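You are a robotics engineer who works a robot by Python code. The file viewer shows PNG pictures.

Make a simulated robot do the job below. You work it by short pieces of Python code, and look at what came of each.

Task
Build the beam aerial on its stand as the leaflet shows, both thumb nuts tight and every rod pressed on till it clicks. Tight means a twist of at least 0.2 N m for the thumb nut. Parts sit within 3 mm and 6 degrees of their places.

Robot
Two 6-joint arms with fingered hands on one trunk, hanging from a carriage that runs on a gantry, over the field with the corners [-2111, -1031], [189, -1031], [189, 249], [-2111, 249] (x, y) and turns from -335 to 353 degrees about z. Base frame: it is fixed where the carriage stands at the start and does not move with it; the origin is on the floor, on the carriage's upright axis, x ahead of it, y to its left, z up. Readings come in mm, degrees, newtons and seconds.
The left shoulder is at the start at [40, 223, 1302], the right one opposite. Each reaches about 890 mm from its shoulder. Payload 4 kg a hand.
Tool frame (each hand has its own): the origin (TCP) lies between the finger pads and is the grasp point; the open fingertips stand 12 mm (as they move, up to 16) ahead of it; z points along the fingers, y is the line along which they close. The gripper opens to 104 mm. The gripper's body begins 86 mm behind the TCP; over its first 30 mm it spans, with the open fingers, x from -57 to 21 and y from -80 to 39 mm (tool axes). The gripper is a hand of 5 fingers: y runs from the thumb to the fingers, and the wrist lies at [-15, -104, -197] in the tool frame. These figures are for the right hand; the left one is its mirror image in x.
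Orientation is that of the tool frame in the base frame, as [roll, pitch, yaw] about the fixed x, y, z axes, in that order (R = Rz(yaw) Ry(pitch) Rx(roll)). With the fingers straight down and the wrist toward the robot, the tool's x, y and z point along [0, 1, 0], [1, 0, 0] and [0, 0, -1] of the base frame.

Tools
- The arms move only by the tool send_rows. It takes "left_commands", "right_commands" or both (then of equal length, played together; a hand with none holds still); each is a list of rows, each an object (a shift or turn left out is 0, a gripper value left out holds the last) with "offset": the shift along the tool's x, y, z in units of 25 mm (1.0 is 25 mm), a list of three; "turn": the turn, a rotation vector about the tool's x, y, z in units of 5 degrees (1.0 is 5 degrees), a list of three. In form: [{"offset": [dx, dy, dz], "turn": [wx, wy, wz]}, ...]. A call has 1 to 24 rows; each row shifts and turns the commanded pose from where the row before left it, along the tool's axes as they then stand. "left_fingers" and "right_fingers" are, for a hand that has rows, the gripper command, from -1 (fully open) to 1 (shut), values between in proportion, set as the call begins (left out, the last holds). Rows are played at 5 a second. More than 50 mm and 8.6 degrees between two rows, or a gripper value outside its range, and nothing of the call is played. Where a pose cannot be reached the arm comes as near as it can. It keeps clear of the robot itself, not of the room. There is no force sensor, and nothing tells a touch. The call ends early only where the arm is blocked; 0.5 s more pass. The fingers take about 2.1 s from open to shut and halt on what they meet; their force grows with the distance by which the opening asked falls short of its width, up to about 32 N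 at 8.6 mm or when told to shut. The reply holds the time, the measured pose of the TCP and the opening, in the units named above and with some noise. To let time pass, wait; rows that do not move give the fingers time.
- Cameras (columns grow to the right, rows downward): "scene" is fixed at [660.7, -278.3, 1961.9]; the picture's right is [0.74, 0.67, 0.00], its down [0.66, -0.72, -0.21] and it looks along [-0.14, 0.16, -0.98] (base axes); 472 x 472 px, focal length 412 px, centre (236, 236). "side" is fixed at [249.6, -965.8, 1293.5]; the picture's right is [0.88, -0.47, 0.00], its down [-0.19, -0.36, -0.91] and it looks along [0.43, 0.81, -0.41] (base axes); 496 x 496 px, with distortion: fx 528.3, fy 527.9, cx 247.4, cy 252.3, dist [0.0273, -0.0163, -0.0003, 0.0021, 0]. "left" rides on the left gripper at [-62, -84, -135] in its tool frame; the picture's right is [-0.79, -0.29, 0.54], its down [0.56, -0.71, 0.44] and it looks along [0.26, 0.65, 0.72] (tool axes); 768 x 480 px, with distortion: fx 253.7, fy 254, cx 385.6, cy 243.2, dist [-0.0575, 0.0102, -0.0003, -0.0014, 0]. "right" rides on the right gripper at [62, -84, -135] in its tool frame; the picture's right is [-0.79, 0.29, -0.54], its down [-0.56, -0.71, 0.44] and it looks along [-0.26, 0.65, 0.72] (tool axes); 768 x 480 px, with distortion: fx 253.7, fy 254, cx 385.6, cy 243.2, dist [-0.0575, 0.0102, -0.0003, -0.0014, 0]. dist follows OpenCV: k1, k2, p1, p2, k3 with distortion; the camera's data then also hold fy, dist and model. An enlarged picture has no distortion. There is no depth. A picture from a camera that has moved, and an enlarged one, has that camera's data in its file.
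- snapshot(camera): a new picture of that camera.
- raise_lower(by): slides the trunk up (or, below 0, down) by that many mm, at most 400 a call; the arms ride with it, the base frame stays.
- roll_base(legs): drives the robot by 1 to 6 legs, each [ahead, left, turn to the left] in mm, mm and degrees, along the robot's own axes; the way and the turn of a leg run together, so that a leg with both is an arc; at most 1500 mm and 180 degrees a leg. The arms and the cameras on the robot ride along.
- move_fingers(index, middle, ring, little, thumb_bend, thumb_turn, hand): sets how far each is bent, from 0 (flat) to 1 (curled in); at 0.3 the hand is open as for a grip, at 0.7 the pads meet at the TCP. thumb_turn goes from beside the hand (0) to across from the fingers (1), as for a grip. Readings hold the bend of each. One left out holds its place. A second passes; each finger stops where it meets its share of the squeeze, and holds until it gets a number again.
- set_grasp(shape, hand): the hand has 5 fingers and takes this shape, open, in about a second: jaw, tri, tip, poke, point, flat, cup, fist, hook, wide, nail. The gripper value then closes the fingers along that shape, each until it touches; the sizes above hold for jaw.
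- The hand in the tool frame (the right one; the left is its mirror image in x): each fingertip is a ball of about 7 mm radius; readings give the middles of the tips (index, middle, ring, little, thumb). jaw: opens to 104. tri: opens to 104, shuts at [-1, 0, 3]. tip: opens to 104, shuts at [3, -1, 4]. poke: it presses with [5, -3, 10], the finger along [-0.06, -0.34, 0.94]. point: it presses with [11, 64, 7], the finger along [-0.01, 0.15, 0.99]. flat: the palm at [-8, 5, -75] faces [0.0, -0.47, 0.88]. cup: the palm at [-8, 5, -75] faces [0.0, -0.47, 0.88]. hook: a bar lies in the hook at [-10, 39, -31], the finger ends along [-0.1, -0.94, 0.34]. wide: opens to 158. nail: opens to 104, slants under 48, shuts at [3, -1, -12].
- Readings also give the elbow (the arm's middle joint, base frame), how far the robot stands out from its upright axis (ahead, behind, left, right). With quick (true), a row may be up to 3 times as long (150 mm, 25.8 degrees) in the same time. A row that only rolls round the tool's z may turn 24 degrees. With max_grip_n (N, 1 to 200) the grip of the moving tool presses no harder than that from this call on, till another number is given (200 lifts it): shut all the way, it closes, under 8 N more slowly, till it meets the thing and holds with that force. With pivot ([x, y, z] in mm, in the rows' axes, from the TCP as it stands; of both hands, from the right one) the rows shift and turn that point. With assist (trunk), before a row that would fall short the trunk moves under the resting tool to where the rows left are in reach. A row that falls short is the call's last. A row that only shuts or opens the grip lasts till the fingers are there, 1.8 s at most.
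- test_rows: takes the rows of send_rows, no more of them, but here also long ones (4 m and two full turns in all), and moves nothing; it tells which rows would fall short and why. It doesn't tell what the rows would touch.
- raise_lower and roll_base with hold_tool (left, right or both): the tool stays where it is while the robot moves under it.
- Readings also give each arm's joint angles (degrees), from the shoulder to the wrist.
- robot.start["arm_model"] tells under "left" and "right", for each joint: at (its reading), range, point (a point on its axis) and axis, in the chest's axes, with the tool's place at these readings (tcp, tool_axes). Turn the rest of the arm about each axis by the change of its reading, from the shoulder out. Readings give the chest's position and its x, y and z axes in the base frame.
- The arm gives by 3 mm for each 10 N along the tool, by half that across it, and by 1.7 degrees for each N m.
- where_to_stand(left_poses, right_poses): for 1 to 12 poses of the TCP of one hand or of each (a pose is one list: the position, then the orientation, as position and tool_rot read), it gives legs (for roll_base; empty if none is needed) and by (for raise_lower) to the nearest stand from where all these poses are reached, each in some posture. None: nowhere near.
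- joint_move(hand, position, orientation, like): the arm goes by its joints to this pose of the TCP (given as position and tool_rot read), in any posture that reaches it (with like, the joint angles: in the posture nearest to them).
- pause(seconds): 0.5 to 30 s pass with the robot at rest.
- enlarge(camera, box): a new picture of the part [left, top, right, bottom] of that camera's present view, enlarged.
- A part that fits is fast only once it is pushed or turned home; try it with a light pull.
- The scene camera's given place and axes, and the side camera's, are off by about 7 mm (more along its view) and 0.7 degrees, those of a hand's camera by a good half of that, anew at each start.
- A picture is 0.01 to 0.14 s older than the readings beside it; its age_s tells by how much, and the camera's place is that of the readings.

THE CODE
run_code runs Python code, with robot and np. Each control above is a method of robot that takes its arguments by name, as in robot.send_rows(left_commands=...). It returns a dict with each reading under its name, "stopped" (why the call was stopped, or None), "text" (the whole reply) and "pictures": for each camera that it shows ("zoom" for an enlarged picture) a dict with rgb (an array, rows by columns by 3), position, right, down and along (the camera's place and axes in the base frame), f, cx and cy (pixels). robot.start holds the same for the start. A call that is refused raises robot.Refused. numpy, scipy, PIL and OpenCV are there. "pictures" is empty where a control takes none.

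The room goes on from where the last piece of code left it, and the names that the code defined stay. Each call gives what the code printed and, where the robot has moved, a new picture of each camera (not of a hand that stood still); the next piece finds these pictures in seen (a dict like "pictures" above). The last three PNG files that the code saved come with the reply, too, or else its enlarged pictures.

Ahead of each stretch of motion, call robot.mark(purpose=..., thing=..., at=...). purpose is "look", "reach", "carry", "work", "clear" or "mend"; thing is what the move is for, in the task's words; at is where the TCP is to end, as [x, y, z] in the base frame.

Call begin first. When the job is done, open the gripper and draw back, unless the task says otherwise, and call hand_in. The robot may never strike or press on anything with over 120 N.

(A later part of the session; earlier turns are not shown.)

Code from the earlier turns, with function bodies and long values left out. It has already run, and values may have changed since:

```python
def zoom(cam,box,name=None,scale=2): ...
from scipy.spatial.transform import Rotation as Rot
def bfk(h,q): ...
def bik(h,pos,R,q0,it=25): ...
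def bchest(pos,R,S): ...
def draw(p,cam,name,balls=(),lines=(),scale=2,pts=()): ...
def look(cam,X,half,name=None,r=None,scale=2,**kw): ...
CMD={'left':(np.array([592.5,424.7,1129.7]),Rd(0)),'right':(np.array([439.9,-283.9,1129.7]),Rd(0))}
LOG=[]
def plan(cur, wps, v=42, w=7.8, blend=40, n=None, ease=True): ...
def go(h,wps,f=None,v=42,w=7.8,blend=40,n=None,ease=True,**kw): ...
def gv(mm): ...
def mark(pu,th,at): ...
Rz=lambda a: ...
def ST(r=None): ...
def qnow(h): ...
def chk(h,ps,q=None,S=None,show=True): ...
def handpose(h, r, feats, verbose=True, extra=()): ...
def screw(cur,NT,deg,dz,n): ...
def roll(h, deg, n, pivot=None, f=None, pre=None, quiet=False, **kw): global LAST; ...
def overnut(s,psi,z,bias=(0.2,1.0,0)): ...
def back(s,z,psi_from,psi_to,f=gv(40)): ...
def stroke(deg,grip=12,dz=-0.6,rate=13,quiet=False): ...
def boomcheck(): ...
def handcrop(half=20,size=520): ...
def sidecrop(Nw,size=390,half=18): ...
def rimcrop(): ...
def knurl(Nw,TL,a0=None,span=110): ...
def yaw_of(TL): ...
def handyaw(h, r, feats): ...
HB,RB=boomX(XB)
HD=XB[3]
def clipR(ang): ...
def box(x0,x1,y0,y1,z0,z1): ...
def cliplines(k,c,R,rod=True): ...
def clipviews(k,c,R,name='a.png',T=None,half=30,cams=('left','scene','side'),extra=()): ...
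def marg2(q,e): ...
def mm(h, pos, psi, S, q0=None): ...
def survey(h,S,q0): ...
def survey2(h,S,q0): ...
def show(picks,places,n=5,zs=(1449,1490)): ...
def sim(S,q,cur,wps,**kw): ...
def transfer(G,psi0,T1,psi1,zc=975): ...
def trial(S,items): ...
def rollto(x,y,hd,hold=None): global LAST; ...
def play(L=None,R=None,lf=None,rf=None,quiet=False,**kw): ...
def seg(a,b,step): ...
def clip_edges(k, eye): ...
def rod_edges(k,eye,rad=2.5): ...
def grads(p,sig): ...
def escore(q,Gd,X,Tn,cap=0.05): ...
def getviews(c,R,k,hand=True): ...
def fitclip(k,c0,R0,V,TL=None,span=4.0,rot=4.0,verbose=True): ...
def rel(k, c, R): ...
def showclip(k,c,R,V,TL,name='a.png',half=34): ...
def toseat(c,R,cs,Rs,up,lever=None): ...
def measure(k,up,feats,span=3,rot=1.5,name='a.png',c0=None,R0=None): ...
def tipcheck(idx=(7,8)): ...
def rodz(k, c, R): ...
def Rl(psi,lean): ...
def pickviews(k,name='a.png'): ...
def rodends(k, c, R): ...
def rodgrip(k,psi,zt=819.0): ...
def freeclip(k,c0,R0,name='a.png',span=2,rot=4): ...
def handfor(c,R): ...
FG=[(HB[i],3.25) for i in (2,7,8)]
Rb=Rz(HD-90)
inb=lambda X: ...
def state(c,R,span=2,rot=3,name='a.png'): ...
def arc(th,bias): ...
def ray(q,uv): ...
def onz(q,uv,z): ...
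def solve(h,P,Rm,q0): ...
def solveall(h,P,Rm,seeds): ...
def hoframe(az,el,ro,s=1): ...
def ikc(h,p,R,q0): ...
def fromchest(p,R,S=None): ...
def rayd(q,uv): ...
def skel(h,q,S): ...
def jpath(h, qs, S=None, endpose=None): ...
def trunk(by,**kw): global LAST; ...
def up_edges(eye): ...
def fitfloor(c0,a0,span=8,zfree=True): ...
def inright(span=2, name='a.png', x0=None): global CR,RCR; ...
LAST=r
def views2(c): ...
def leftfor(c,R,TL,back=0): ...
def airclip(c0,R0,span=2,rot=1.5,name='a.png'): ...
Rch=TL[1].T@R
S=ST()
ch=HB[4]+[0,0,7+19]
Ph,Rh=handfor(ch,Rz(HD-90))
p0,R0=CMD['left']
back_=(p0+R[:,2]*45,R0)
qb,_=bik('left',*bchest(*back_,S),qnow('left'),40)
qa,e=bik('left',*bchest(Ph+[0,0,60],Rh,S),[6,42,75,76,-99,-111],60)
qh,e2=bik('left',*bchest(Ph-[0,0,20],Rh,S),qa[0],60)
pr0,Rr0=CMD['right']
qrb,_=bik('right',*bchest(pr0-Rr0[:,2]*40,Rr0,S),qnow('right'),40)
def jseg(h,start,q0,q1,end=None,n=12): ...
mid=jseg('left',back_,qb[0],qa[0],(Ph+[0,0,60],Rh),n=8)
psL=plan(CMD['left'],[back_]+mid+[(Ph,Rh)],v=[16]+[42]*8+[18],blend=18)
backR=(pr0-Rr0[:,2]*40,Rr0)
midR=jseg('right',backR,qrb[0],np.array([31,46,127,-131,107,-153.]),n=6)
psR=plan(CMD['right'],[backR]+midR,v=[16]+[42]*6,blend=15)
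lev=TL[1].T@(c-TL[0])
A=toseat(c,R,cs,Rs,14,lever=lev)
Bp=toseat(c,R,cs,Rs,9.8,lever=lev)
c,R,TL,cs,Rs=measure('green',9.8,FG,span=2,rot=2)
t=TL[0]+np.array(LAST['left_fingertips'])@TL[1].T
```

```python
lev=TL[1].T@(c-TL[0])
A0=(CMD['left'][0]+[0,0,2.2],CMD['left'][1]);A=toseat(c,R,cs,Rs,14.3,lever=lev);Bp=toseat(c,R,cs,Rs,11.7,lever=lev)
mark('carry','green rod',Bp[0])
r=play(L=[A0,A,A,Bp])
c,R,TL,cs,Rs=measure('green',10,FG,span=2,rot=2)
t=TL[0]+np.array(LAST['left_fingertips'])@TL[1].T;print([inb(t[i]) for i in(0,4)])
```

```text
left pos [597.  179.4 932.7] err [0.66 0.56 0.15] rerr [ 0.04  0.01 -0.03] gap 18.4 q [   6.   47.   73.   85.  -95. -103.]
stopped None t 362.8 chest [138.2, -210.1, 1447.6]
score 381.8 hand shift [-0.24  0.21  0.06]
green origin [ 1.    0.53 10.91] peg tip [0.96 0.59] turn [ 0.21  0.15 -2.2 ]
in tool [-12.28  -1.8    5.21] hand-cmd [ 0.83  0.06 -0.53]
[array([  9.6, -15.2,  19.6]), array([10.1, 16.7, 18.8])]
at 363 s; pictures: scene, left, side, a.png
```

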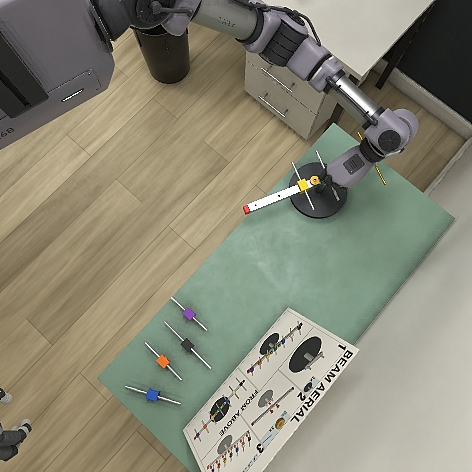

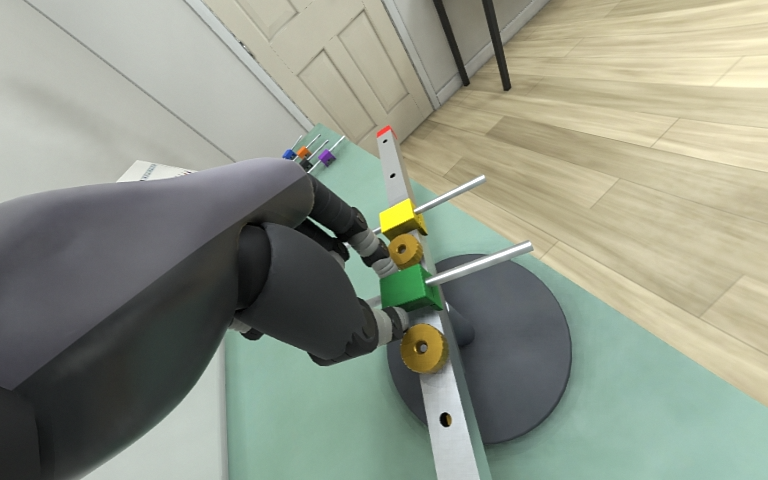

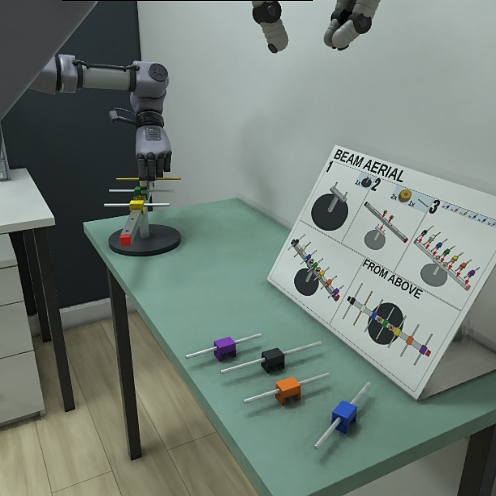

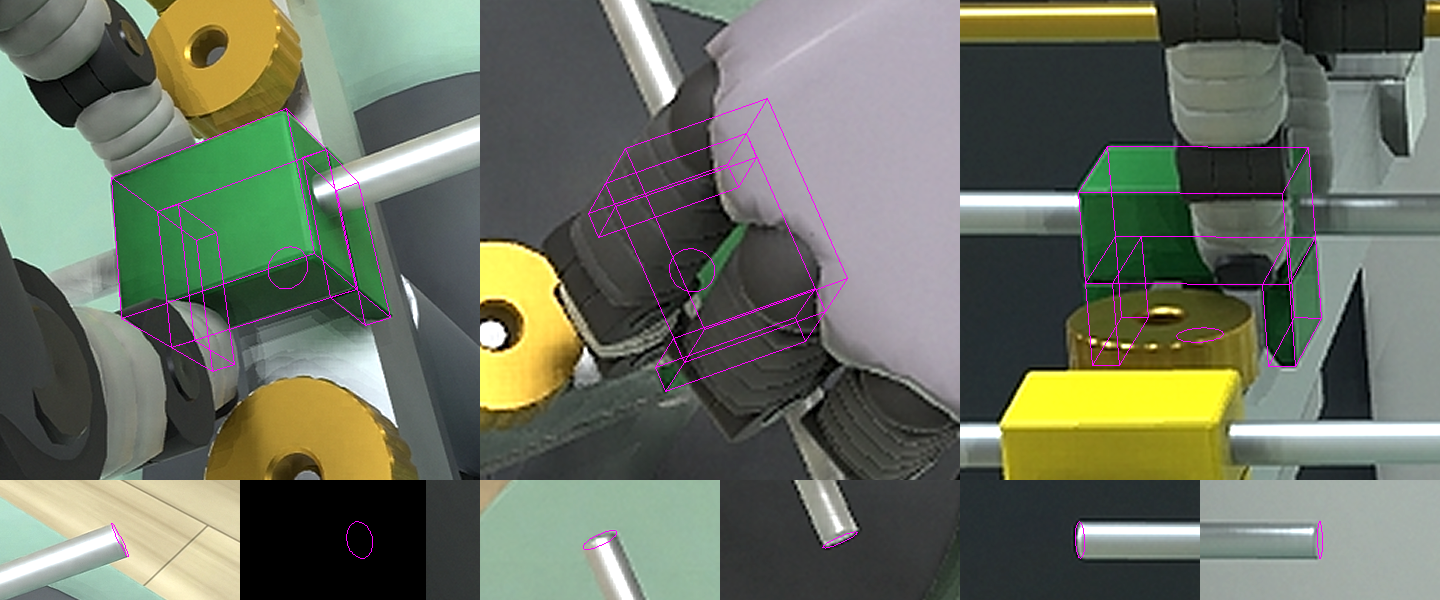

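```python
lev=TL[1].T@(c-TL[0]);cs2=cs+Rb@[0.15,0.1,0]
ps=[toseat(c,R,cs2,Rs,u,lever=lev) for u in(10.3,9.0,7.5,6.0)]
mark('carry','green rod',ps[-1][0])
r=play(L=ps)
c,R,TL,cs,Rs=measure('green',6.5,FG,span=2,rot=2)
t=TL[0]+np.array(LAST['left_fingertips'])@TL[1].T;print([inb(t[i]) for i in(0,4)],LAST['left_bend'],rodz('green',cs+[0,0,5],Rs)+5)
```

```text
left pos [596.9 181.3 930.8] err [1.35 2.01 3.14] rerr [ 0.36 -0.06 -0.04] gap 18.8 q [   4.   47.   73.   86.  -93. -101.]
stopped None t 364.0 chest [138.5, -210.0, 1447.7]
score 391.2 hand shift [-0.05  0.03  0.03]
green origin [ 0.3  -0.02  8.81] peg tip [0.12 0.51] turn [ 2.03  0.72 -1.19]
in tool [-12.21  -1.16   4.6 ] hand-cmd [0.95 0.46 1.62]
[array([  8.8, -16. ,  17.4]), array([ 8.4, 16.7, 16.9])] [0.63, 1.0, 1.0, 1.0, 0.64, 1.0] 9.55
at 364 s; pictures: scene, side, a.png
```

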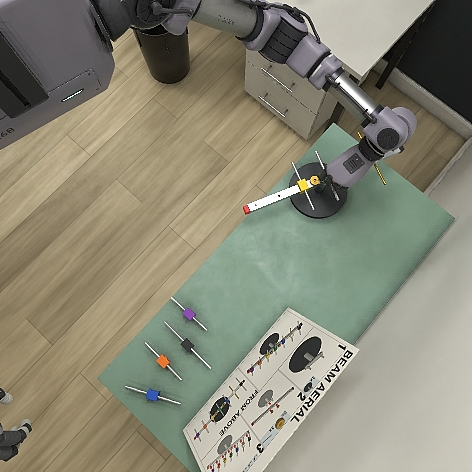

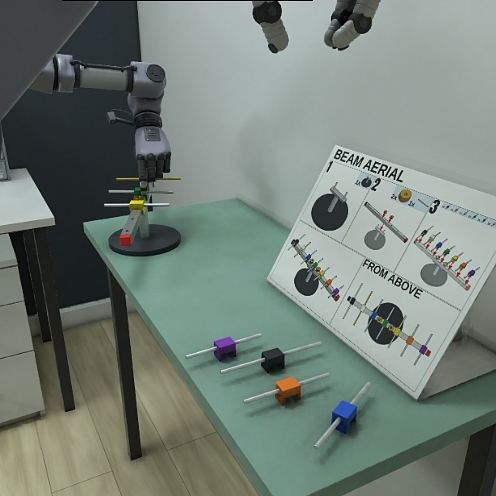

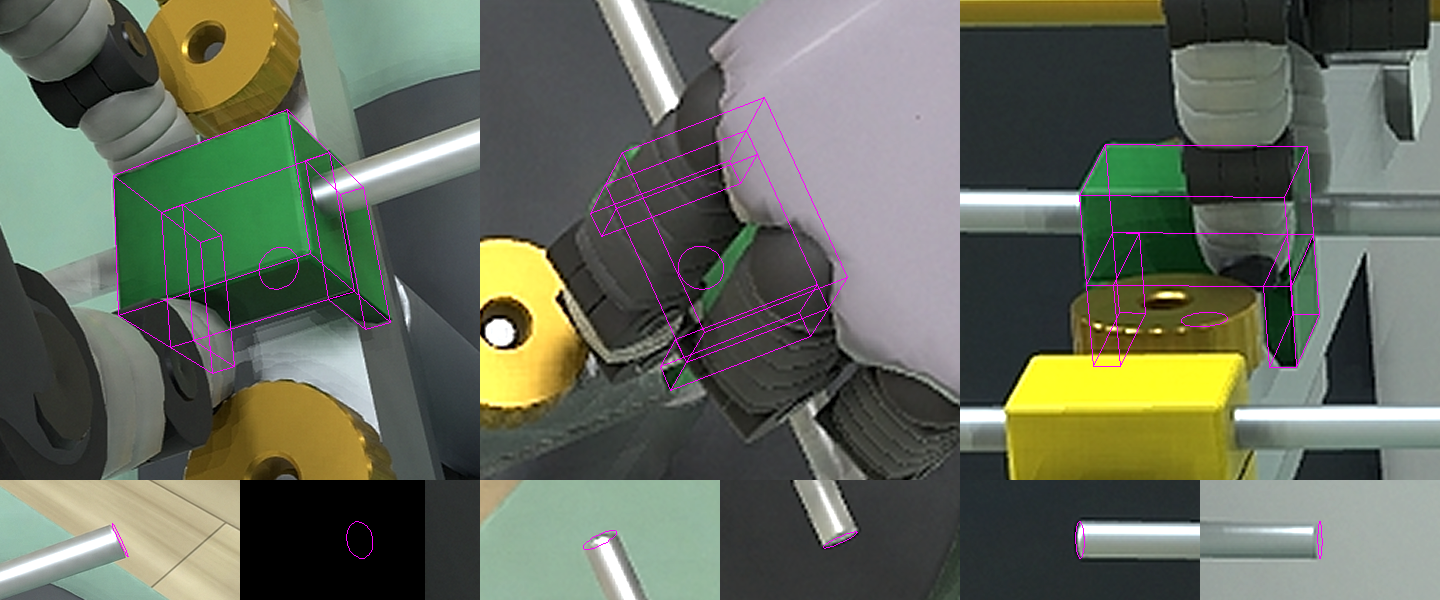

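```python
print(LAST['left_fingertips'])
p0,R0=CMD['left']
mark('carry','green rod',p0+[0,0,3.2])
r=play(L=[(p0+[0,0,2],R0)]+[(p0+[0,0,3.2],R0)]*4,lf=1,max_grip_n=2)
c,R,TL,cs,Rs=measure('green',9.5,FG,span=2,rot=2)
t=TL[0]+np.array(LAST['left_fingertips'])@TL[1].T;print([inb(t[i]) for i in(0,4)],LAST['left_fingertips'],LAST['left_bend'],rodz('green',cs+[0,0,5],Rs)+5)
p=look('side',HB[4]+[0,0,15],20,'b.png')
```

```text
[[-7.5, 16.4, 3.7], [9.3, -2.8, -58.7], [26.6, -3.8, -65.8], [42.9, -6.6, -71.1], [-0.7, -15.6, 2.3]]
left pos [595.  182.  931.9] err [-0.55  2.71  1.04] rerr [ 0.24 -0.13 -0.03] gap 20.1 q [   4.   47.   74.   87.  -93. -101.]
stopped None t 365.5 chest [138.3, -210.2, 1447.6]
score 384.1 hand shift [-0.    0.19  0.03]
green origin [-0.58 -0.77  9.33] peg tip [-0.18 -0.11] turn [ 2.51 -1.52  0.07]
in tool [-12.23  -0.97   5.5 ] hand-cmd [-0.07  0.41 -0.13]
[array([  7.9, -17.6,  19.1]), array([ 8.3, 16. , 18.1])] [[-7.8, 17.5, 3.6], [10.3, -3.7, -52.3], [25.8, -7.4, -59.6], [42.1, -9.1, -66.3], [0.1, -15.2, 2.5]] [0.62, 0.96, 0.98, 0.99, 0.63, 1.0] 7.85
at 365 s; pictures: scene, side, a.png, b.png
```

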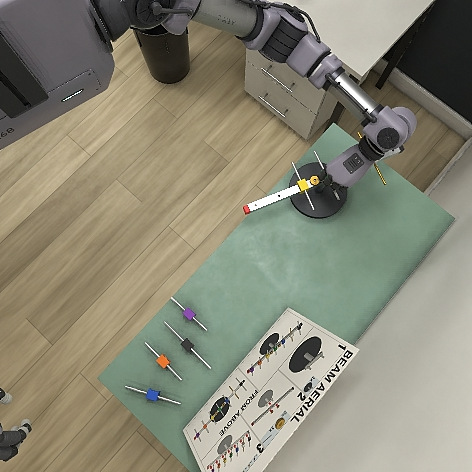

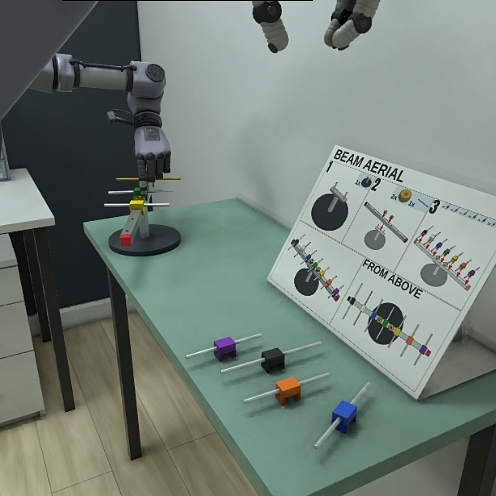

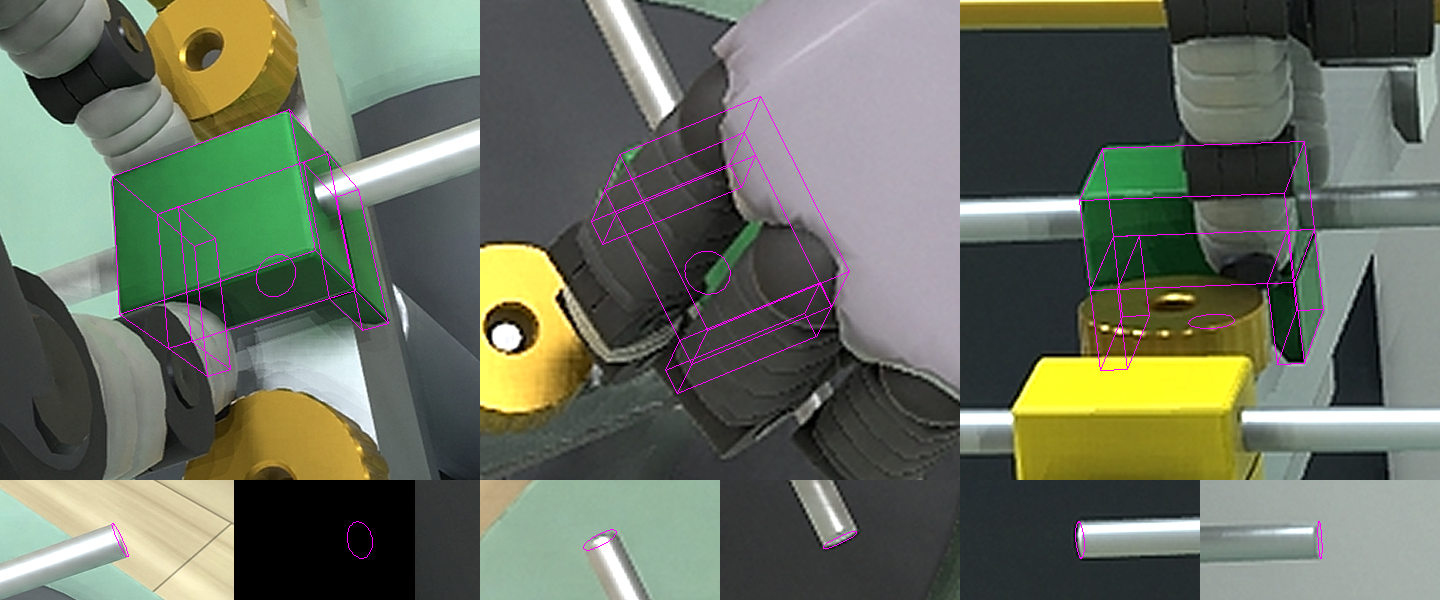

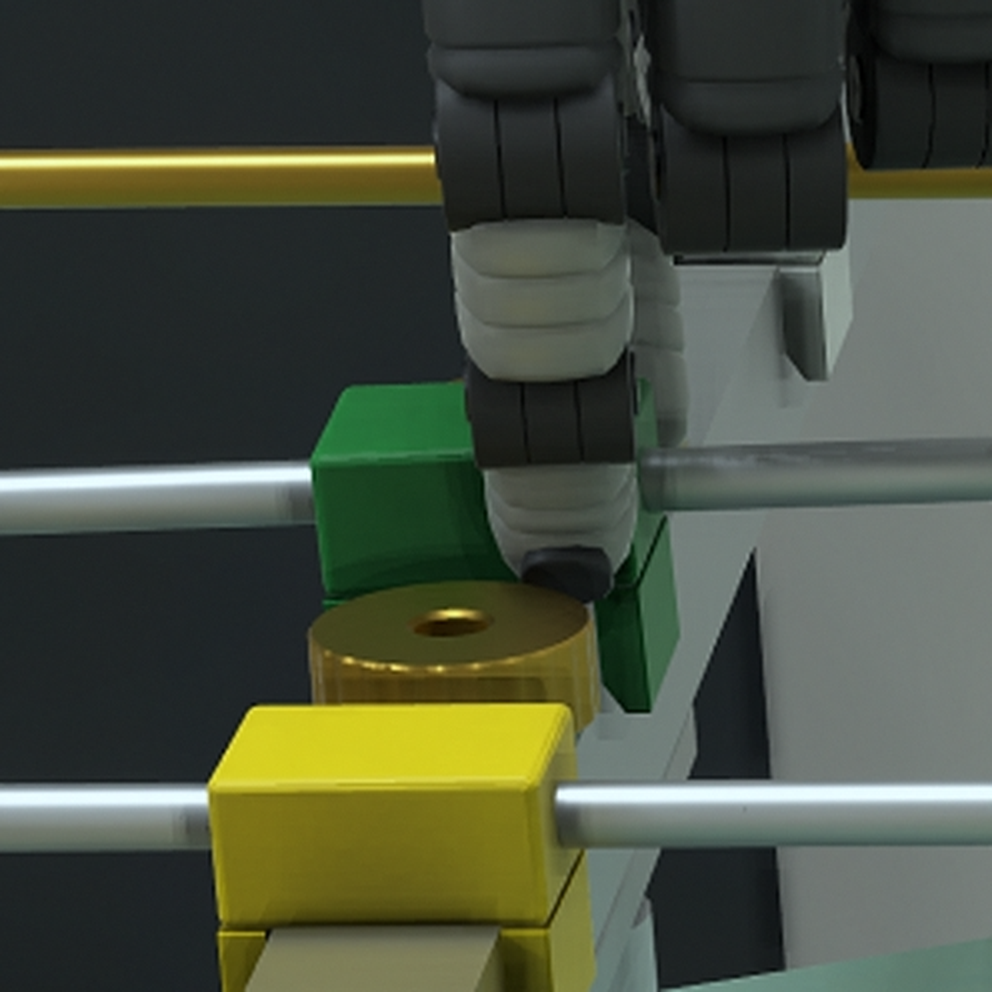

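```python
r=robot.move_fingers(index=0.605,thumb_bend=0.616,hand='left');LAST=r;LOG.append({k:v for k,v in r.items() if k!='pictures'})
print(LAST['left_fingertips'],LAST['left_position'])
print(rodends('green',cs,Rs))
p=look('side',HB[4]+[0,0,15],42,'b.png')
```

```text
[[-6.8, 19.3, 4.7], [10.3, -3.7, -52.3], [25.8, -7.4, -59.6], [42.1, -9.1, -66.3], [0.1, -15.4, 1.9]] [594.9, 182.0, 932.1]
z 3.00 tilt 2.80 ends -0.62 6.62
at 366 s; pictures: scene, side, b.png
```

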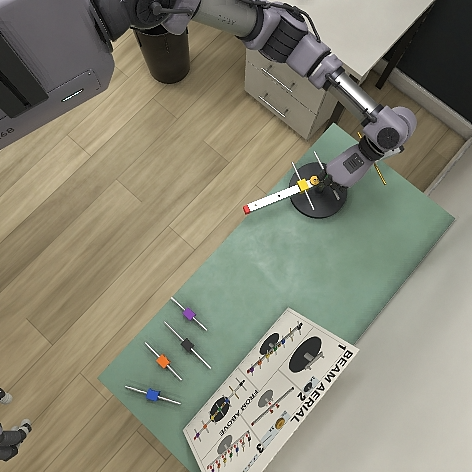

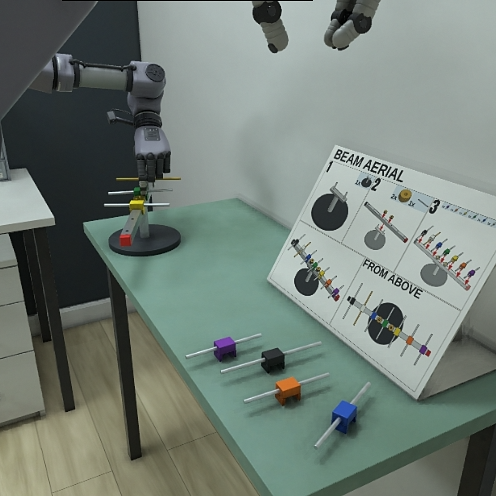

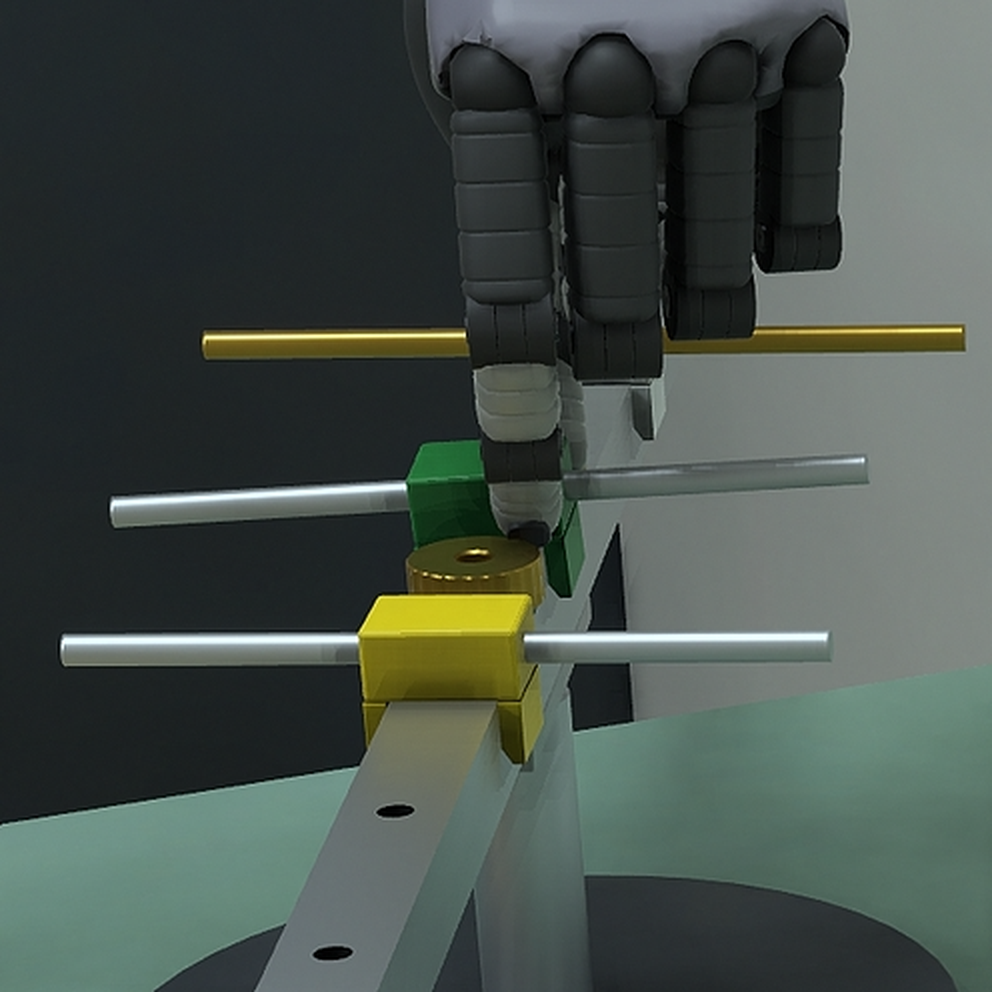

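```python
c,R,TL,cs,Rs=measure('green',8,FG,span=3,rot=4)
t=TL[0]+np.array(LAST['left_fingertips'])@TL[1].T;print([inb(t[i]) for i in(0,4)],LAST['left_bend'],LAST['text'][-200:])
p=zoom('left',[345,245,473,325]);draw(p,'left','b.png',scale=1.5)
p=zoom('left',[345,290,473,370]);draw(p,'left','c.png',scale=1.5)
```

```text
score 381.2 hand shift [-0.04  0.17 -0.05]
green origin [-0.58 -1.22  9.58] peg tip [ 0.18 -0.04] turn [ 4.52 -2.91  0.16]
in tool [-12.2   -0.56   5.32] hand-cmd [-0.21  0.41 -0.09]
[array([  9.1, -19.3,  18.1]), array([ 8.2, 16.2, 18.7])] [0.61, 0.96, 0.98, 0.99, 0.61, 1.0] ading: [139.8, -210.9, -14.3]
stands out: [506.0, 94.0, 662.0, 548.0]
chest position: [138.3, -210.2, 1447.6]
chest axes: [[0.9689, -0.2474, 0.0001], [0.2474, 0.9689, -0.0002], [-0.0001, 0.0002, 1.0]]
at 366 s; pictures: a.png, b.png, c.png
```

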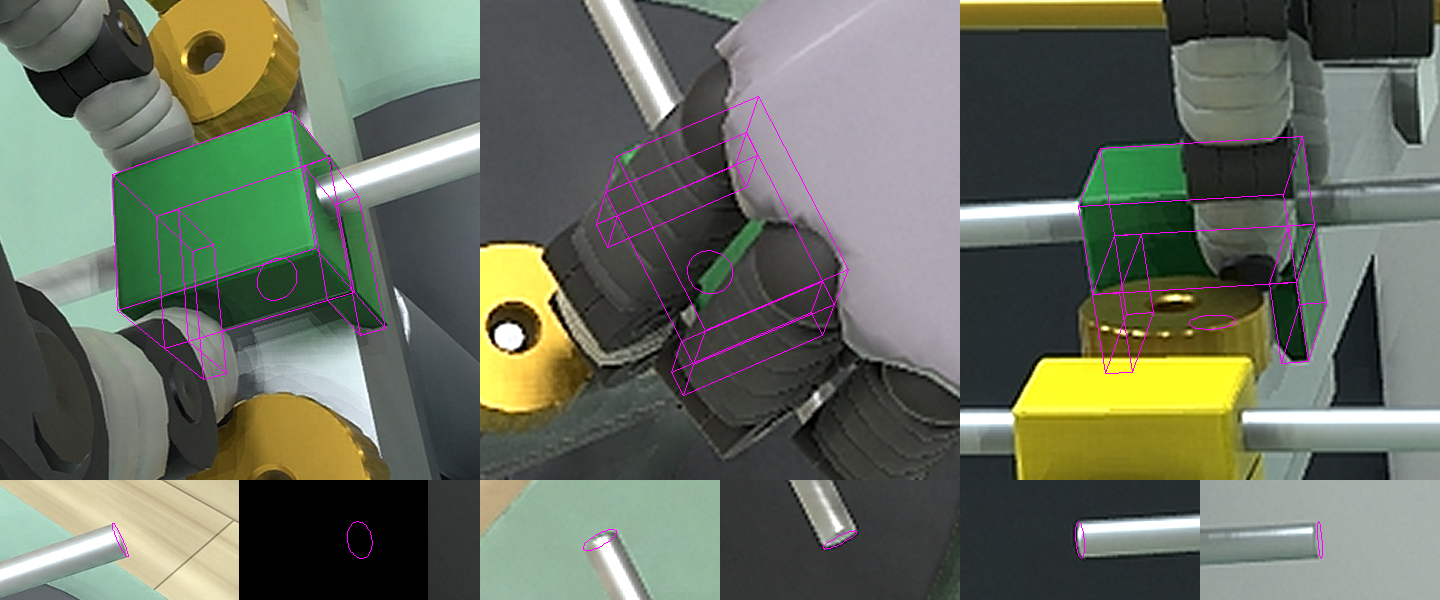

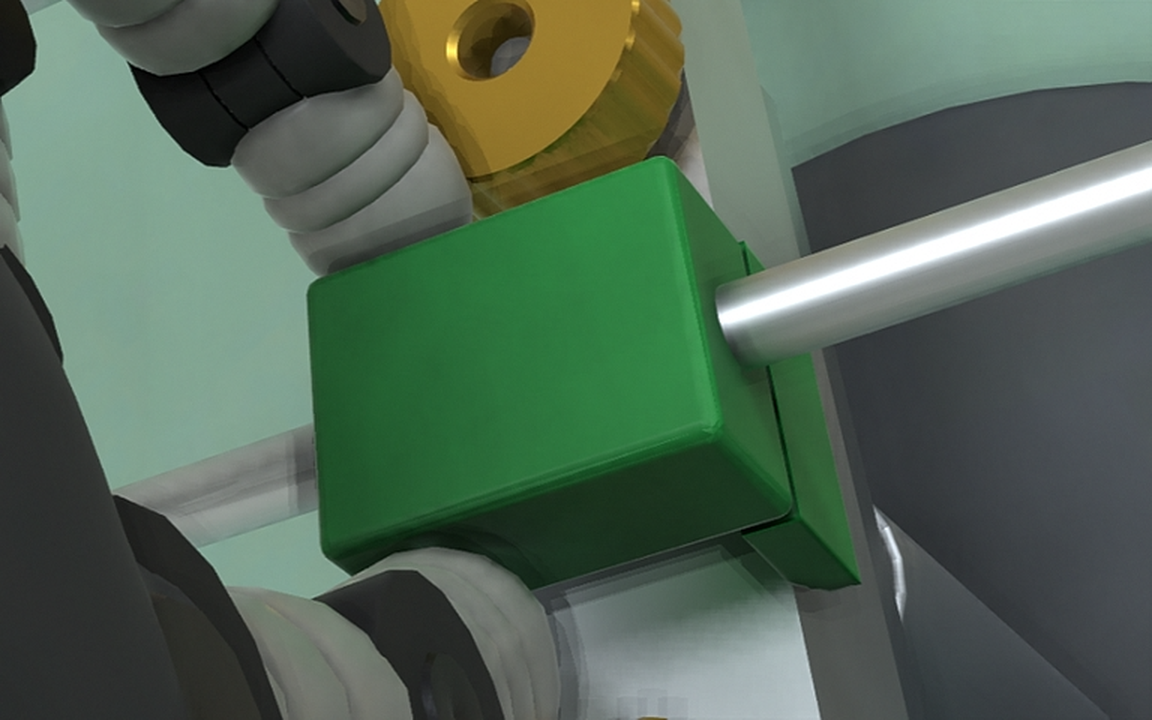

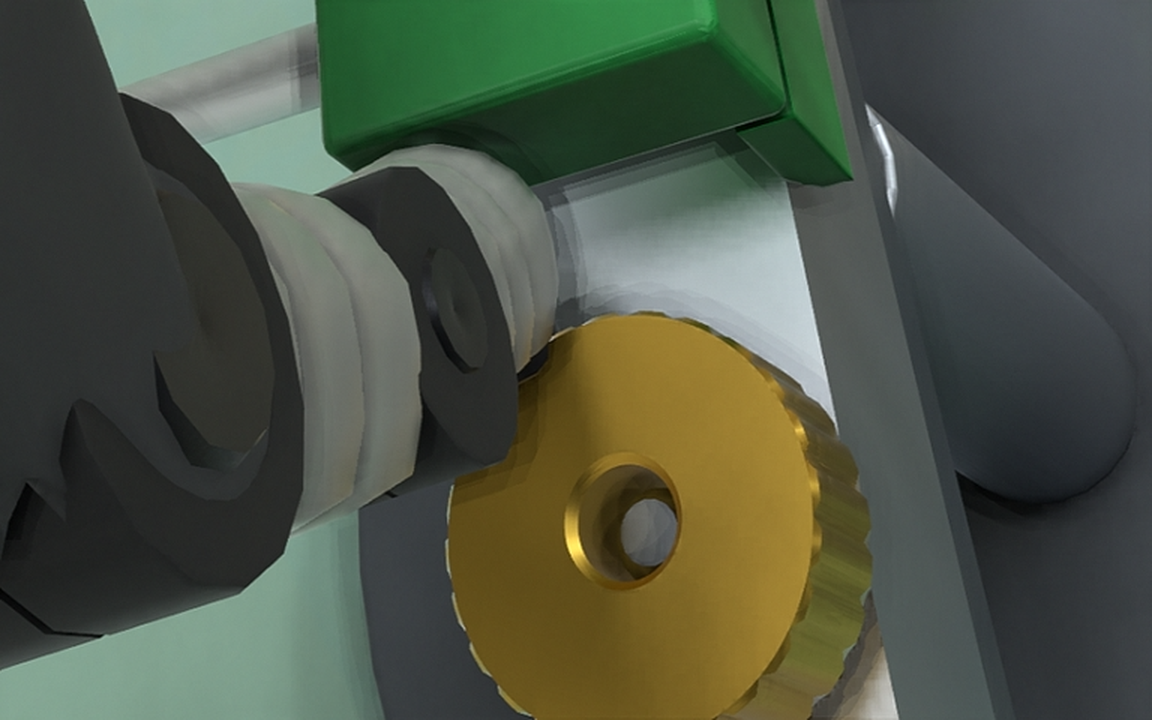

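```python
p0,R0=CMD['left']
mark('carry','green rod',p0+[0,0,2])
r=play(L=[(p0+[0,0,z],R0) for z in(0.5,1.0,1.5,2.0)])
print(LAST['left_fingertips']);print(rodends('green',cs,Rs))
p=look('side',HB[4]+[0,0,15],42,'b.png')
```

```text
left pos [595.9 180.8 932.9] err [0.35 1.51 0.04] rerr [0.19 0.08 0.07] gap 22.2 q [   4.   48.   74.   87.  -93. -101.]
stopped None t 367.4 chest [138.3, -210.0, 1447.6]
[[-6.8, 19.3, 4.7], [10.3, -3.7, -52.3], [25.8, -7.4, -59.6], [42.1, -9.1, -66.3], [0.2, -17.6, 1.6]]
z 1.10 tilt 0.30 ends 0.71 1.49
at 367 s; pictures: scene, side, b.png
```

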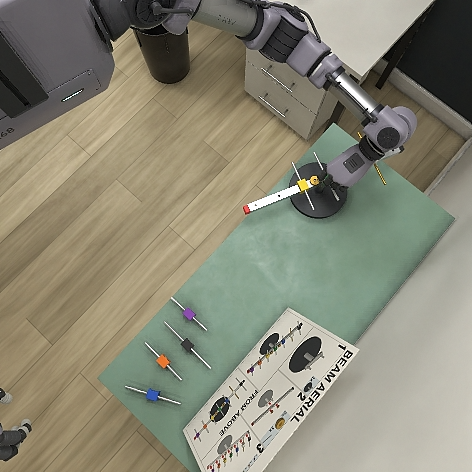

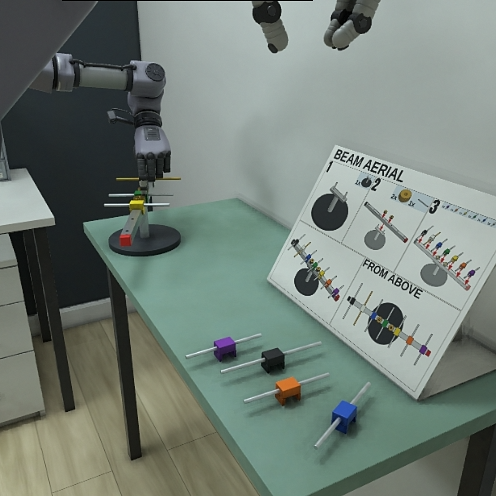

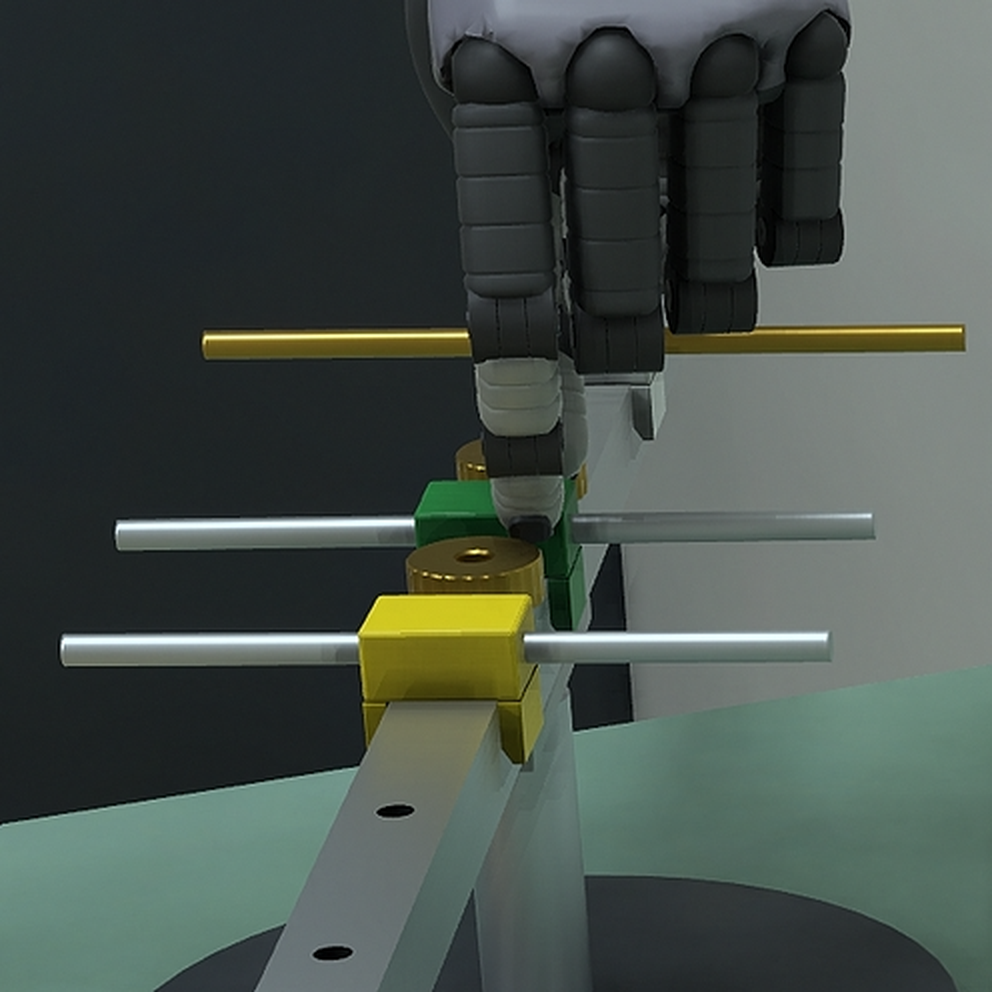

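```python
p0,R0=CMD['left']
Pp=cs-R0@[-3.2,-0.5,0]-(TL[0]-np.array(p0-[0,0,2]));Pp[2]=929.3
mark('work','green rod',Pp)
r=play(L=[(p0+[0,0,5],R0),(p0+[0,0,9],R0)],quiet=True)
top=np.r_[Pp[:2],942]
r=play(L=[(0.5*(p0+[0,0,9]+top),R0),(top,R0),(top,R0)]+[(np.r_[Pp[:2],z],R0) for z in(938,934.5,931.5,929.3)],lf=gv(2),max_grip_n=30)
print(LAST['left_fingertips']);print(rodends('green',cs,Rs),tipcheck())
p=look('side',HB[4]+[0,0,15],42,'b.png')
```

```text
left pos [587.5 185.3 934.5] err [-0.09  3.35  5.2 ] rerr [ 0.29  0.06 -0.03] gap 3.2 q [   2.   49.   75.   88.  -92. -101.]
stopped None t 370.1 chest [138.3, -209.6, 1447.8]
[[-5.9, 10.0, 5.0], [9.2, -3.9, -51.6], [25.7, -5.9, -58.0], [42.7, -9.0, -64.0], [-0.8, -7.5, 1.5]]
z 0.00 tilt 0.00 ends -0.00 0.00 [(7, 'right 0.24 up -0.15'), (8, 'right 0.42 up -0.18')]
at 370 s; pictures: scene, left, side, b.png
```

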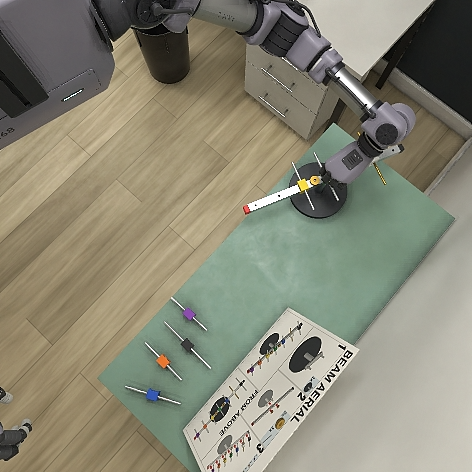

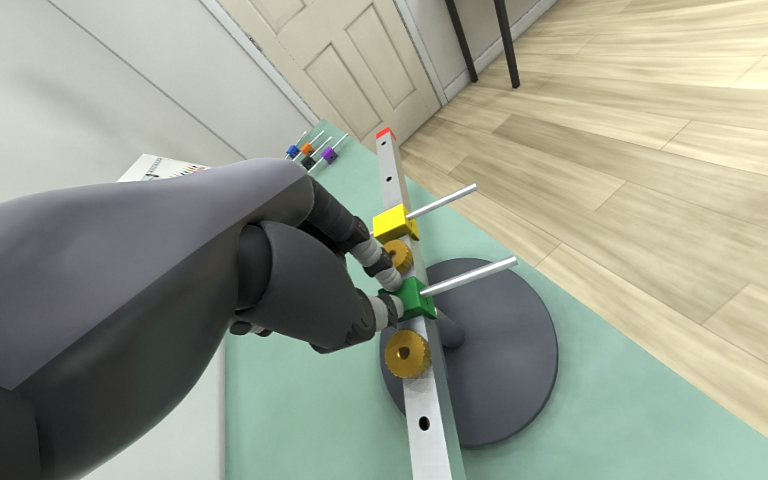

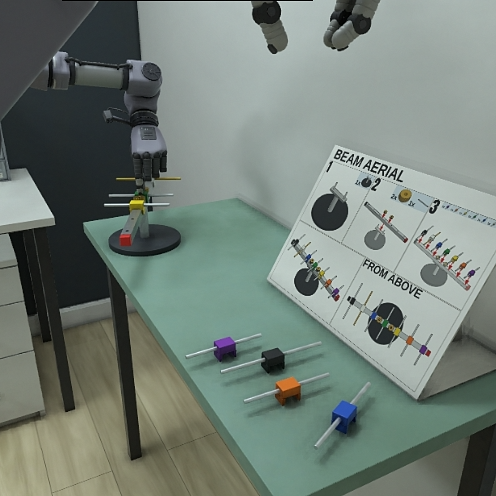

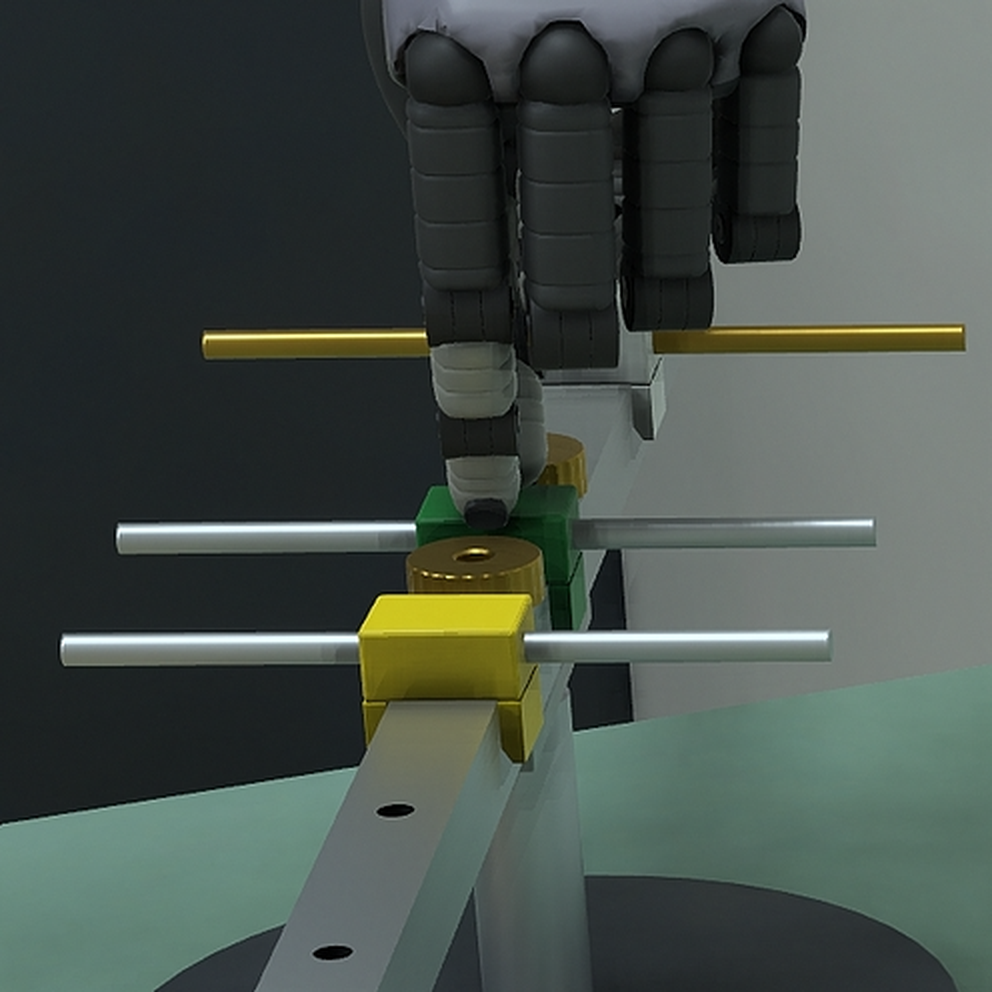

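```python
Gp=Pp+Rb@[26,0,0];Gp[2]=918.6
mark('reach','green rod',Gp)
r=play(L=[(np.r_[Pp[:2],936],R0),(np.r_[Pp[:2],942],R0)],quiet=True)
r=go('left',[(np.r_[Gp[:2],942],R0),(Gp,R0)],f=gv(21),v=16,blend=12)
z0=LAST['left_position'][2]
TL=handpose('left',LAST,FG,verbose=False);t=TL[0]+np.array(LAST['left_fingertips'])@TL[1].T
print('tips',[inb(t[i]) for i in (0,4)],'hand-cmd',TL[0]-CMD['left'][0],rodends('green',cs,Rs))
p=look('side',HB[4]+[0,0,15],42,'b.png')
```

```text
left pos [611.4 173.2 920.2] err [0.36 2.48 1.6 ] rerr [ 0.17 -0.01 -0.03] gap 20.0 q [  10.   43.   68.   81.  -95. -103.]
stopped None t 372.6 chest [138.2, -210.0, 1447.6]
tips [array([ 27. , -18.3,   5.2]), array([25. , 18.3,  3.9])] hand-cmd [-0.26  0.38 -1.27] z 0.10 tilt 0.30 ends -0.29 0.49
at 373 s; pictures: scene, left, side, b.png
```

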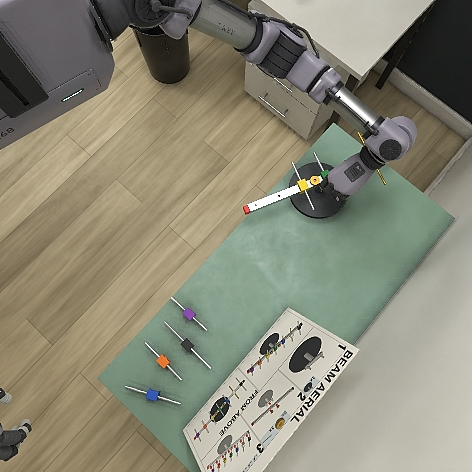

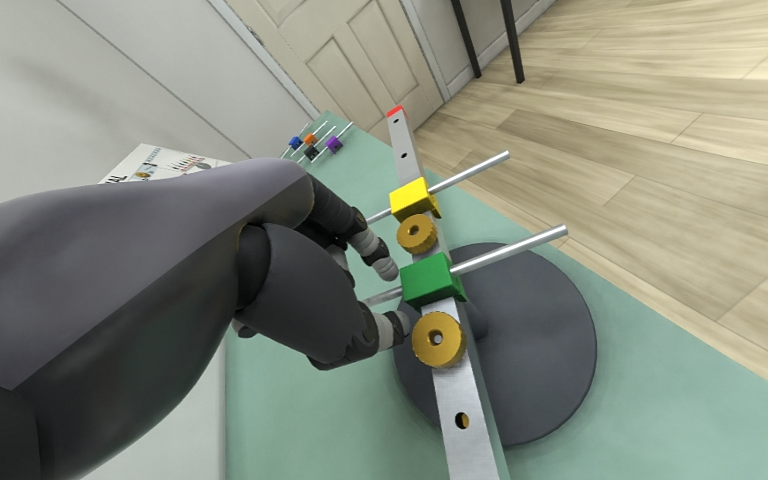

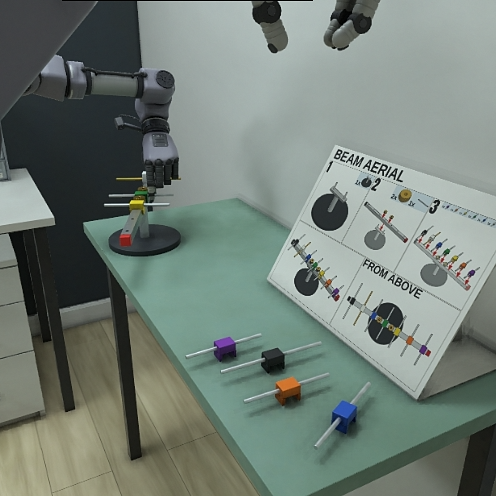

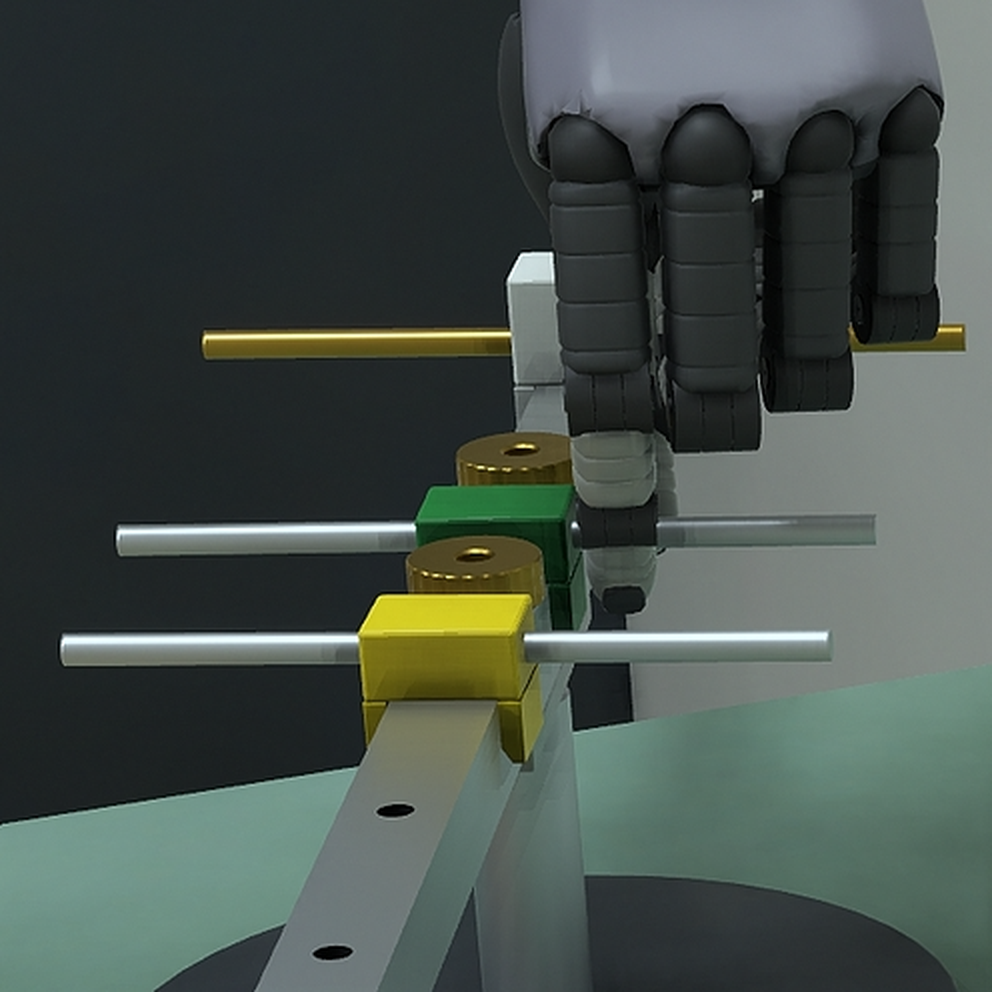

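```python
mark('work','green rod',Gp+[0,0,3.6])
r=play(L=[(Gp+[0,0,1.3],R0)]*5+[(Gp+[0,0,z],R0) for z in (2.5,3.6)],lf=1,max_grip_n=8)
TL=handpose('left',LAST,FG,verbose=False);t=TL[0]+np.array(LAST['left_fingertips'])@TL[1].T
print('tips',[inb(t[i]) for i in (0,4)],'hand-cmd',TL[0]-CMD['left'][0],rodends('green',cs,Rs),tipcheck())
p=look('side',HB[4]+[0,0,15],42,'b.png')
```

```text
left pos [609.6 171.9 920.6] err [-1.44  1.18 -1.6 ] rerr [ 0.21  0.18 -0.03] gap 0.1 q [   9.   44.   68.   82.  -95. -103.]
stopped None t 374.4 chest [138.0, -210.3, 1447.6]
tips [array([24.8, -8.1,  6.5]), array([27. ,  9.4,  6.8])] hand-cmd [-0.18 -0.5  -2.46] z 0.00 tilt 0.40 ends -0.52 0.52 [(7, 'right 0.24 up -0.15'), (8, 'right 0.42 up -0.18')]
at 374 s; pictures: scene, left, side, b.png
```

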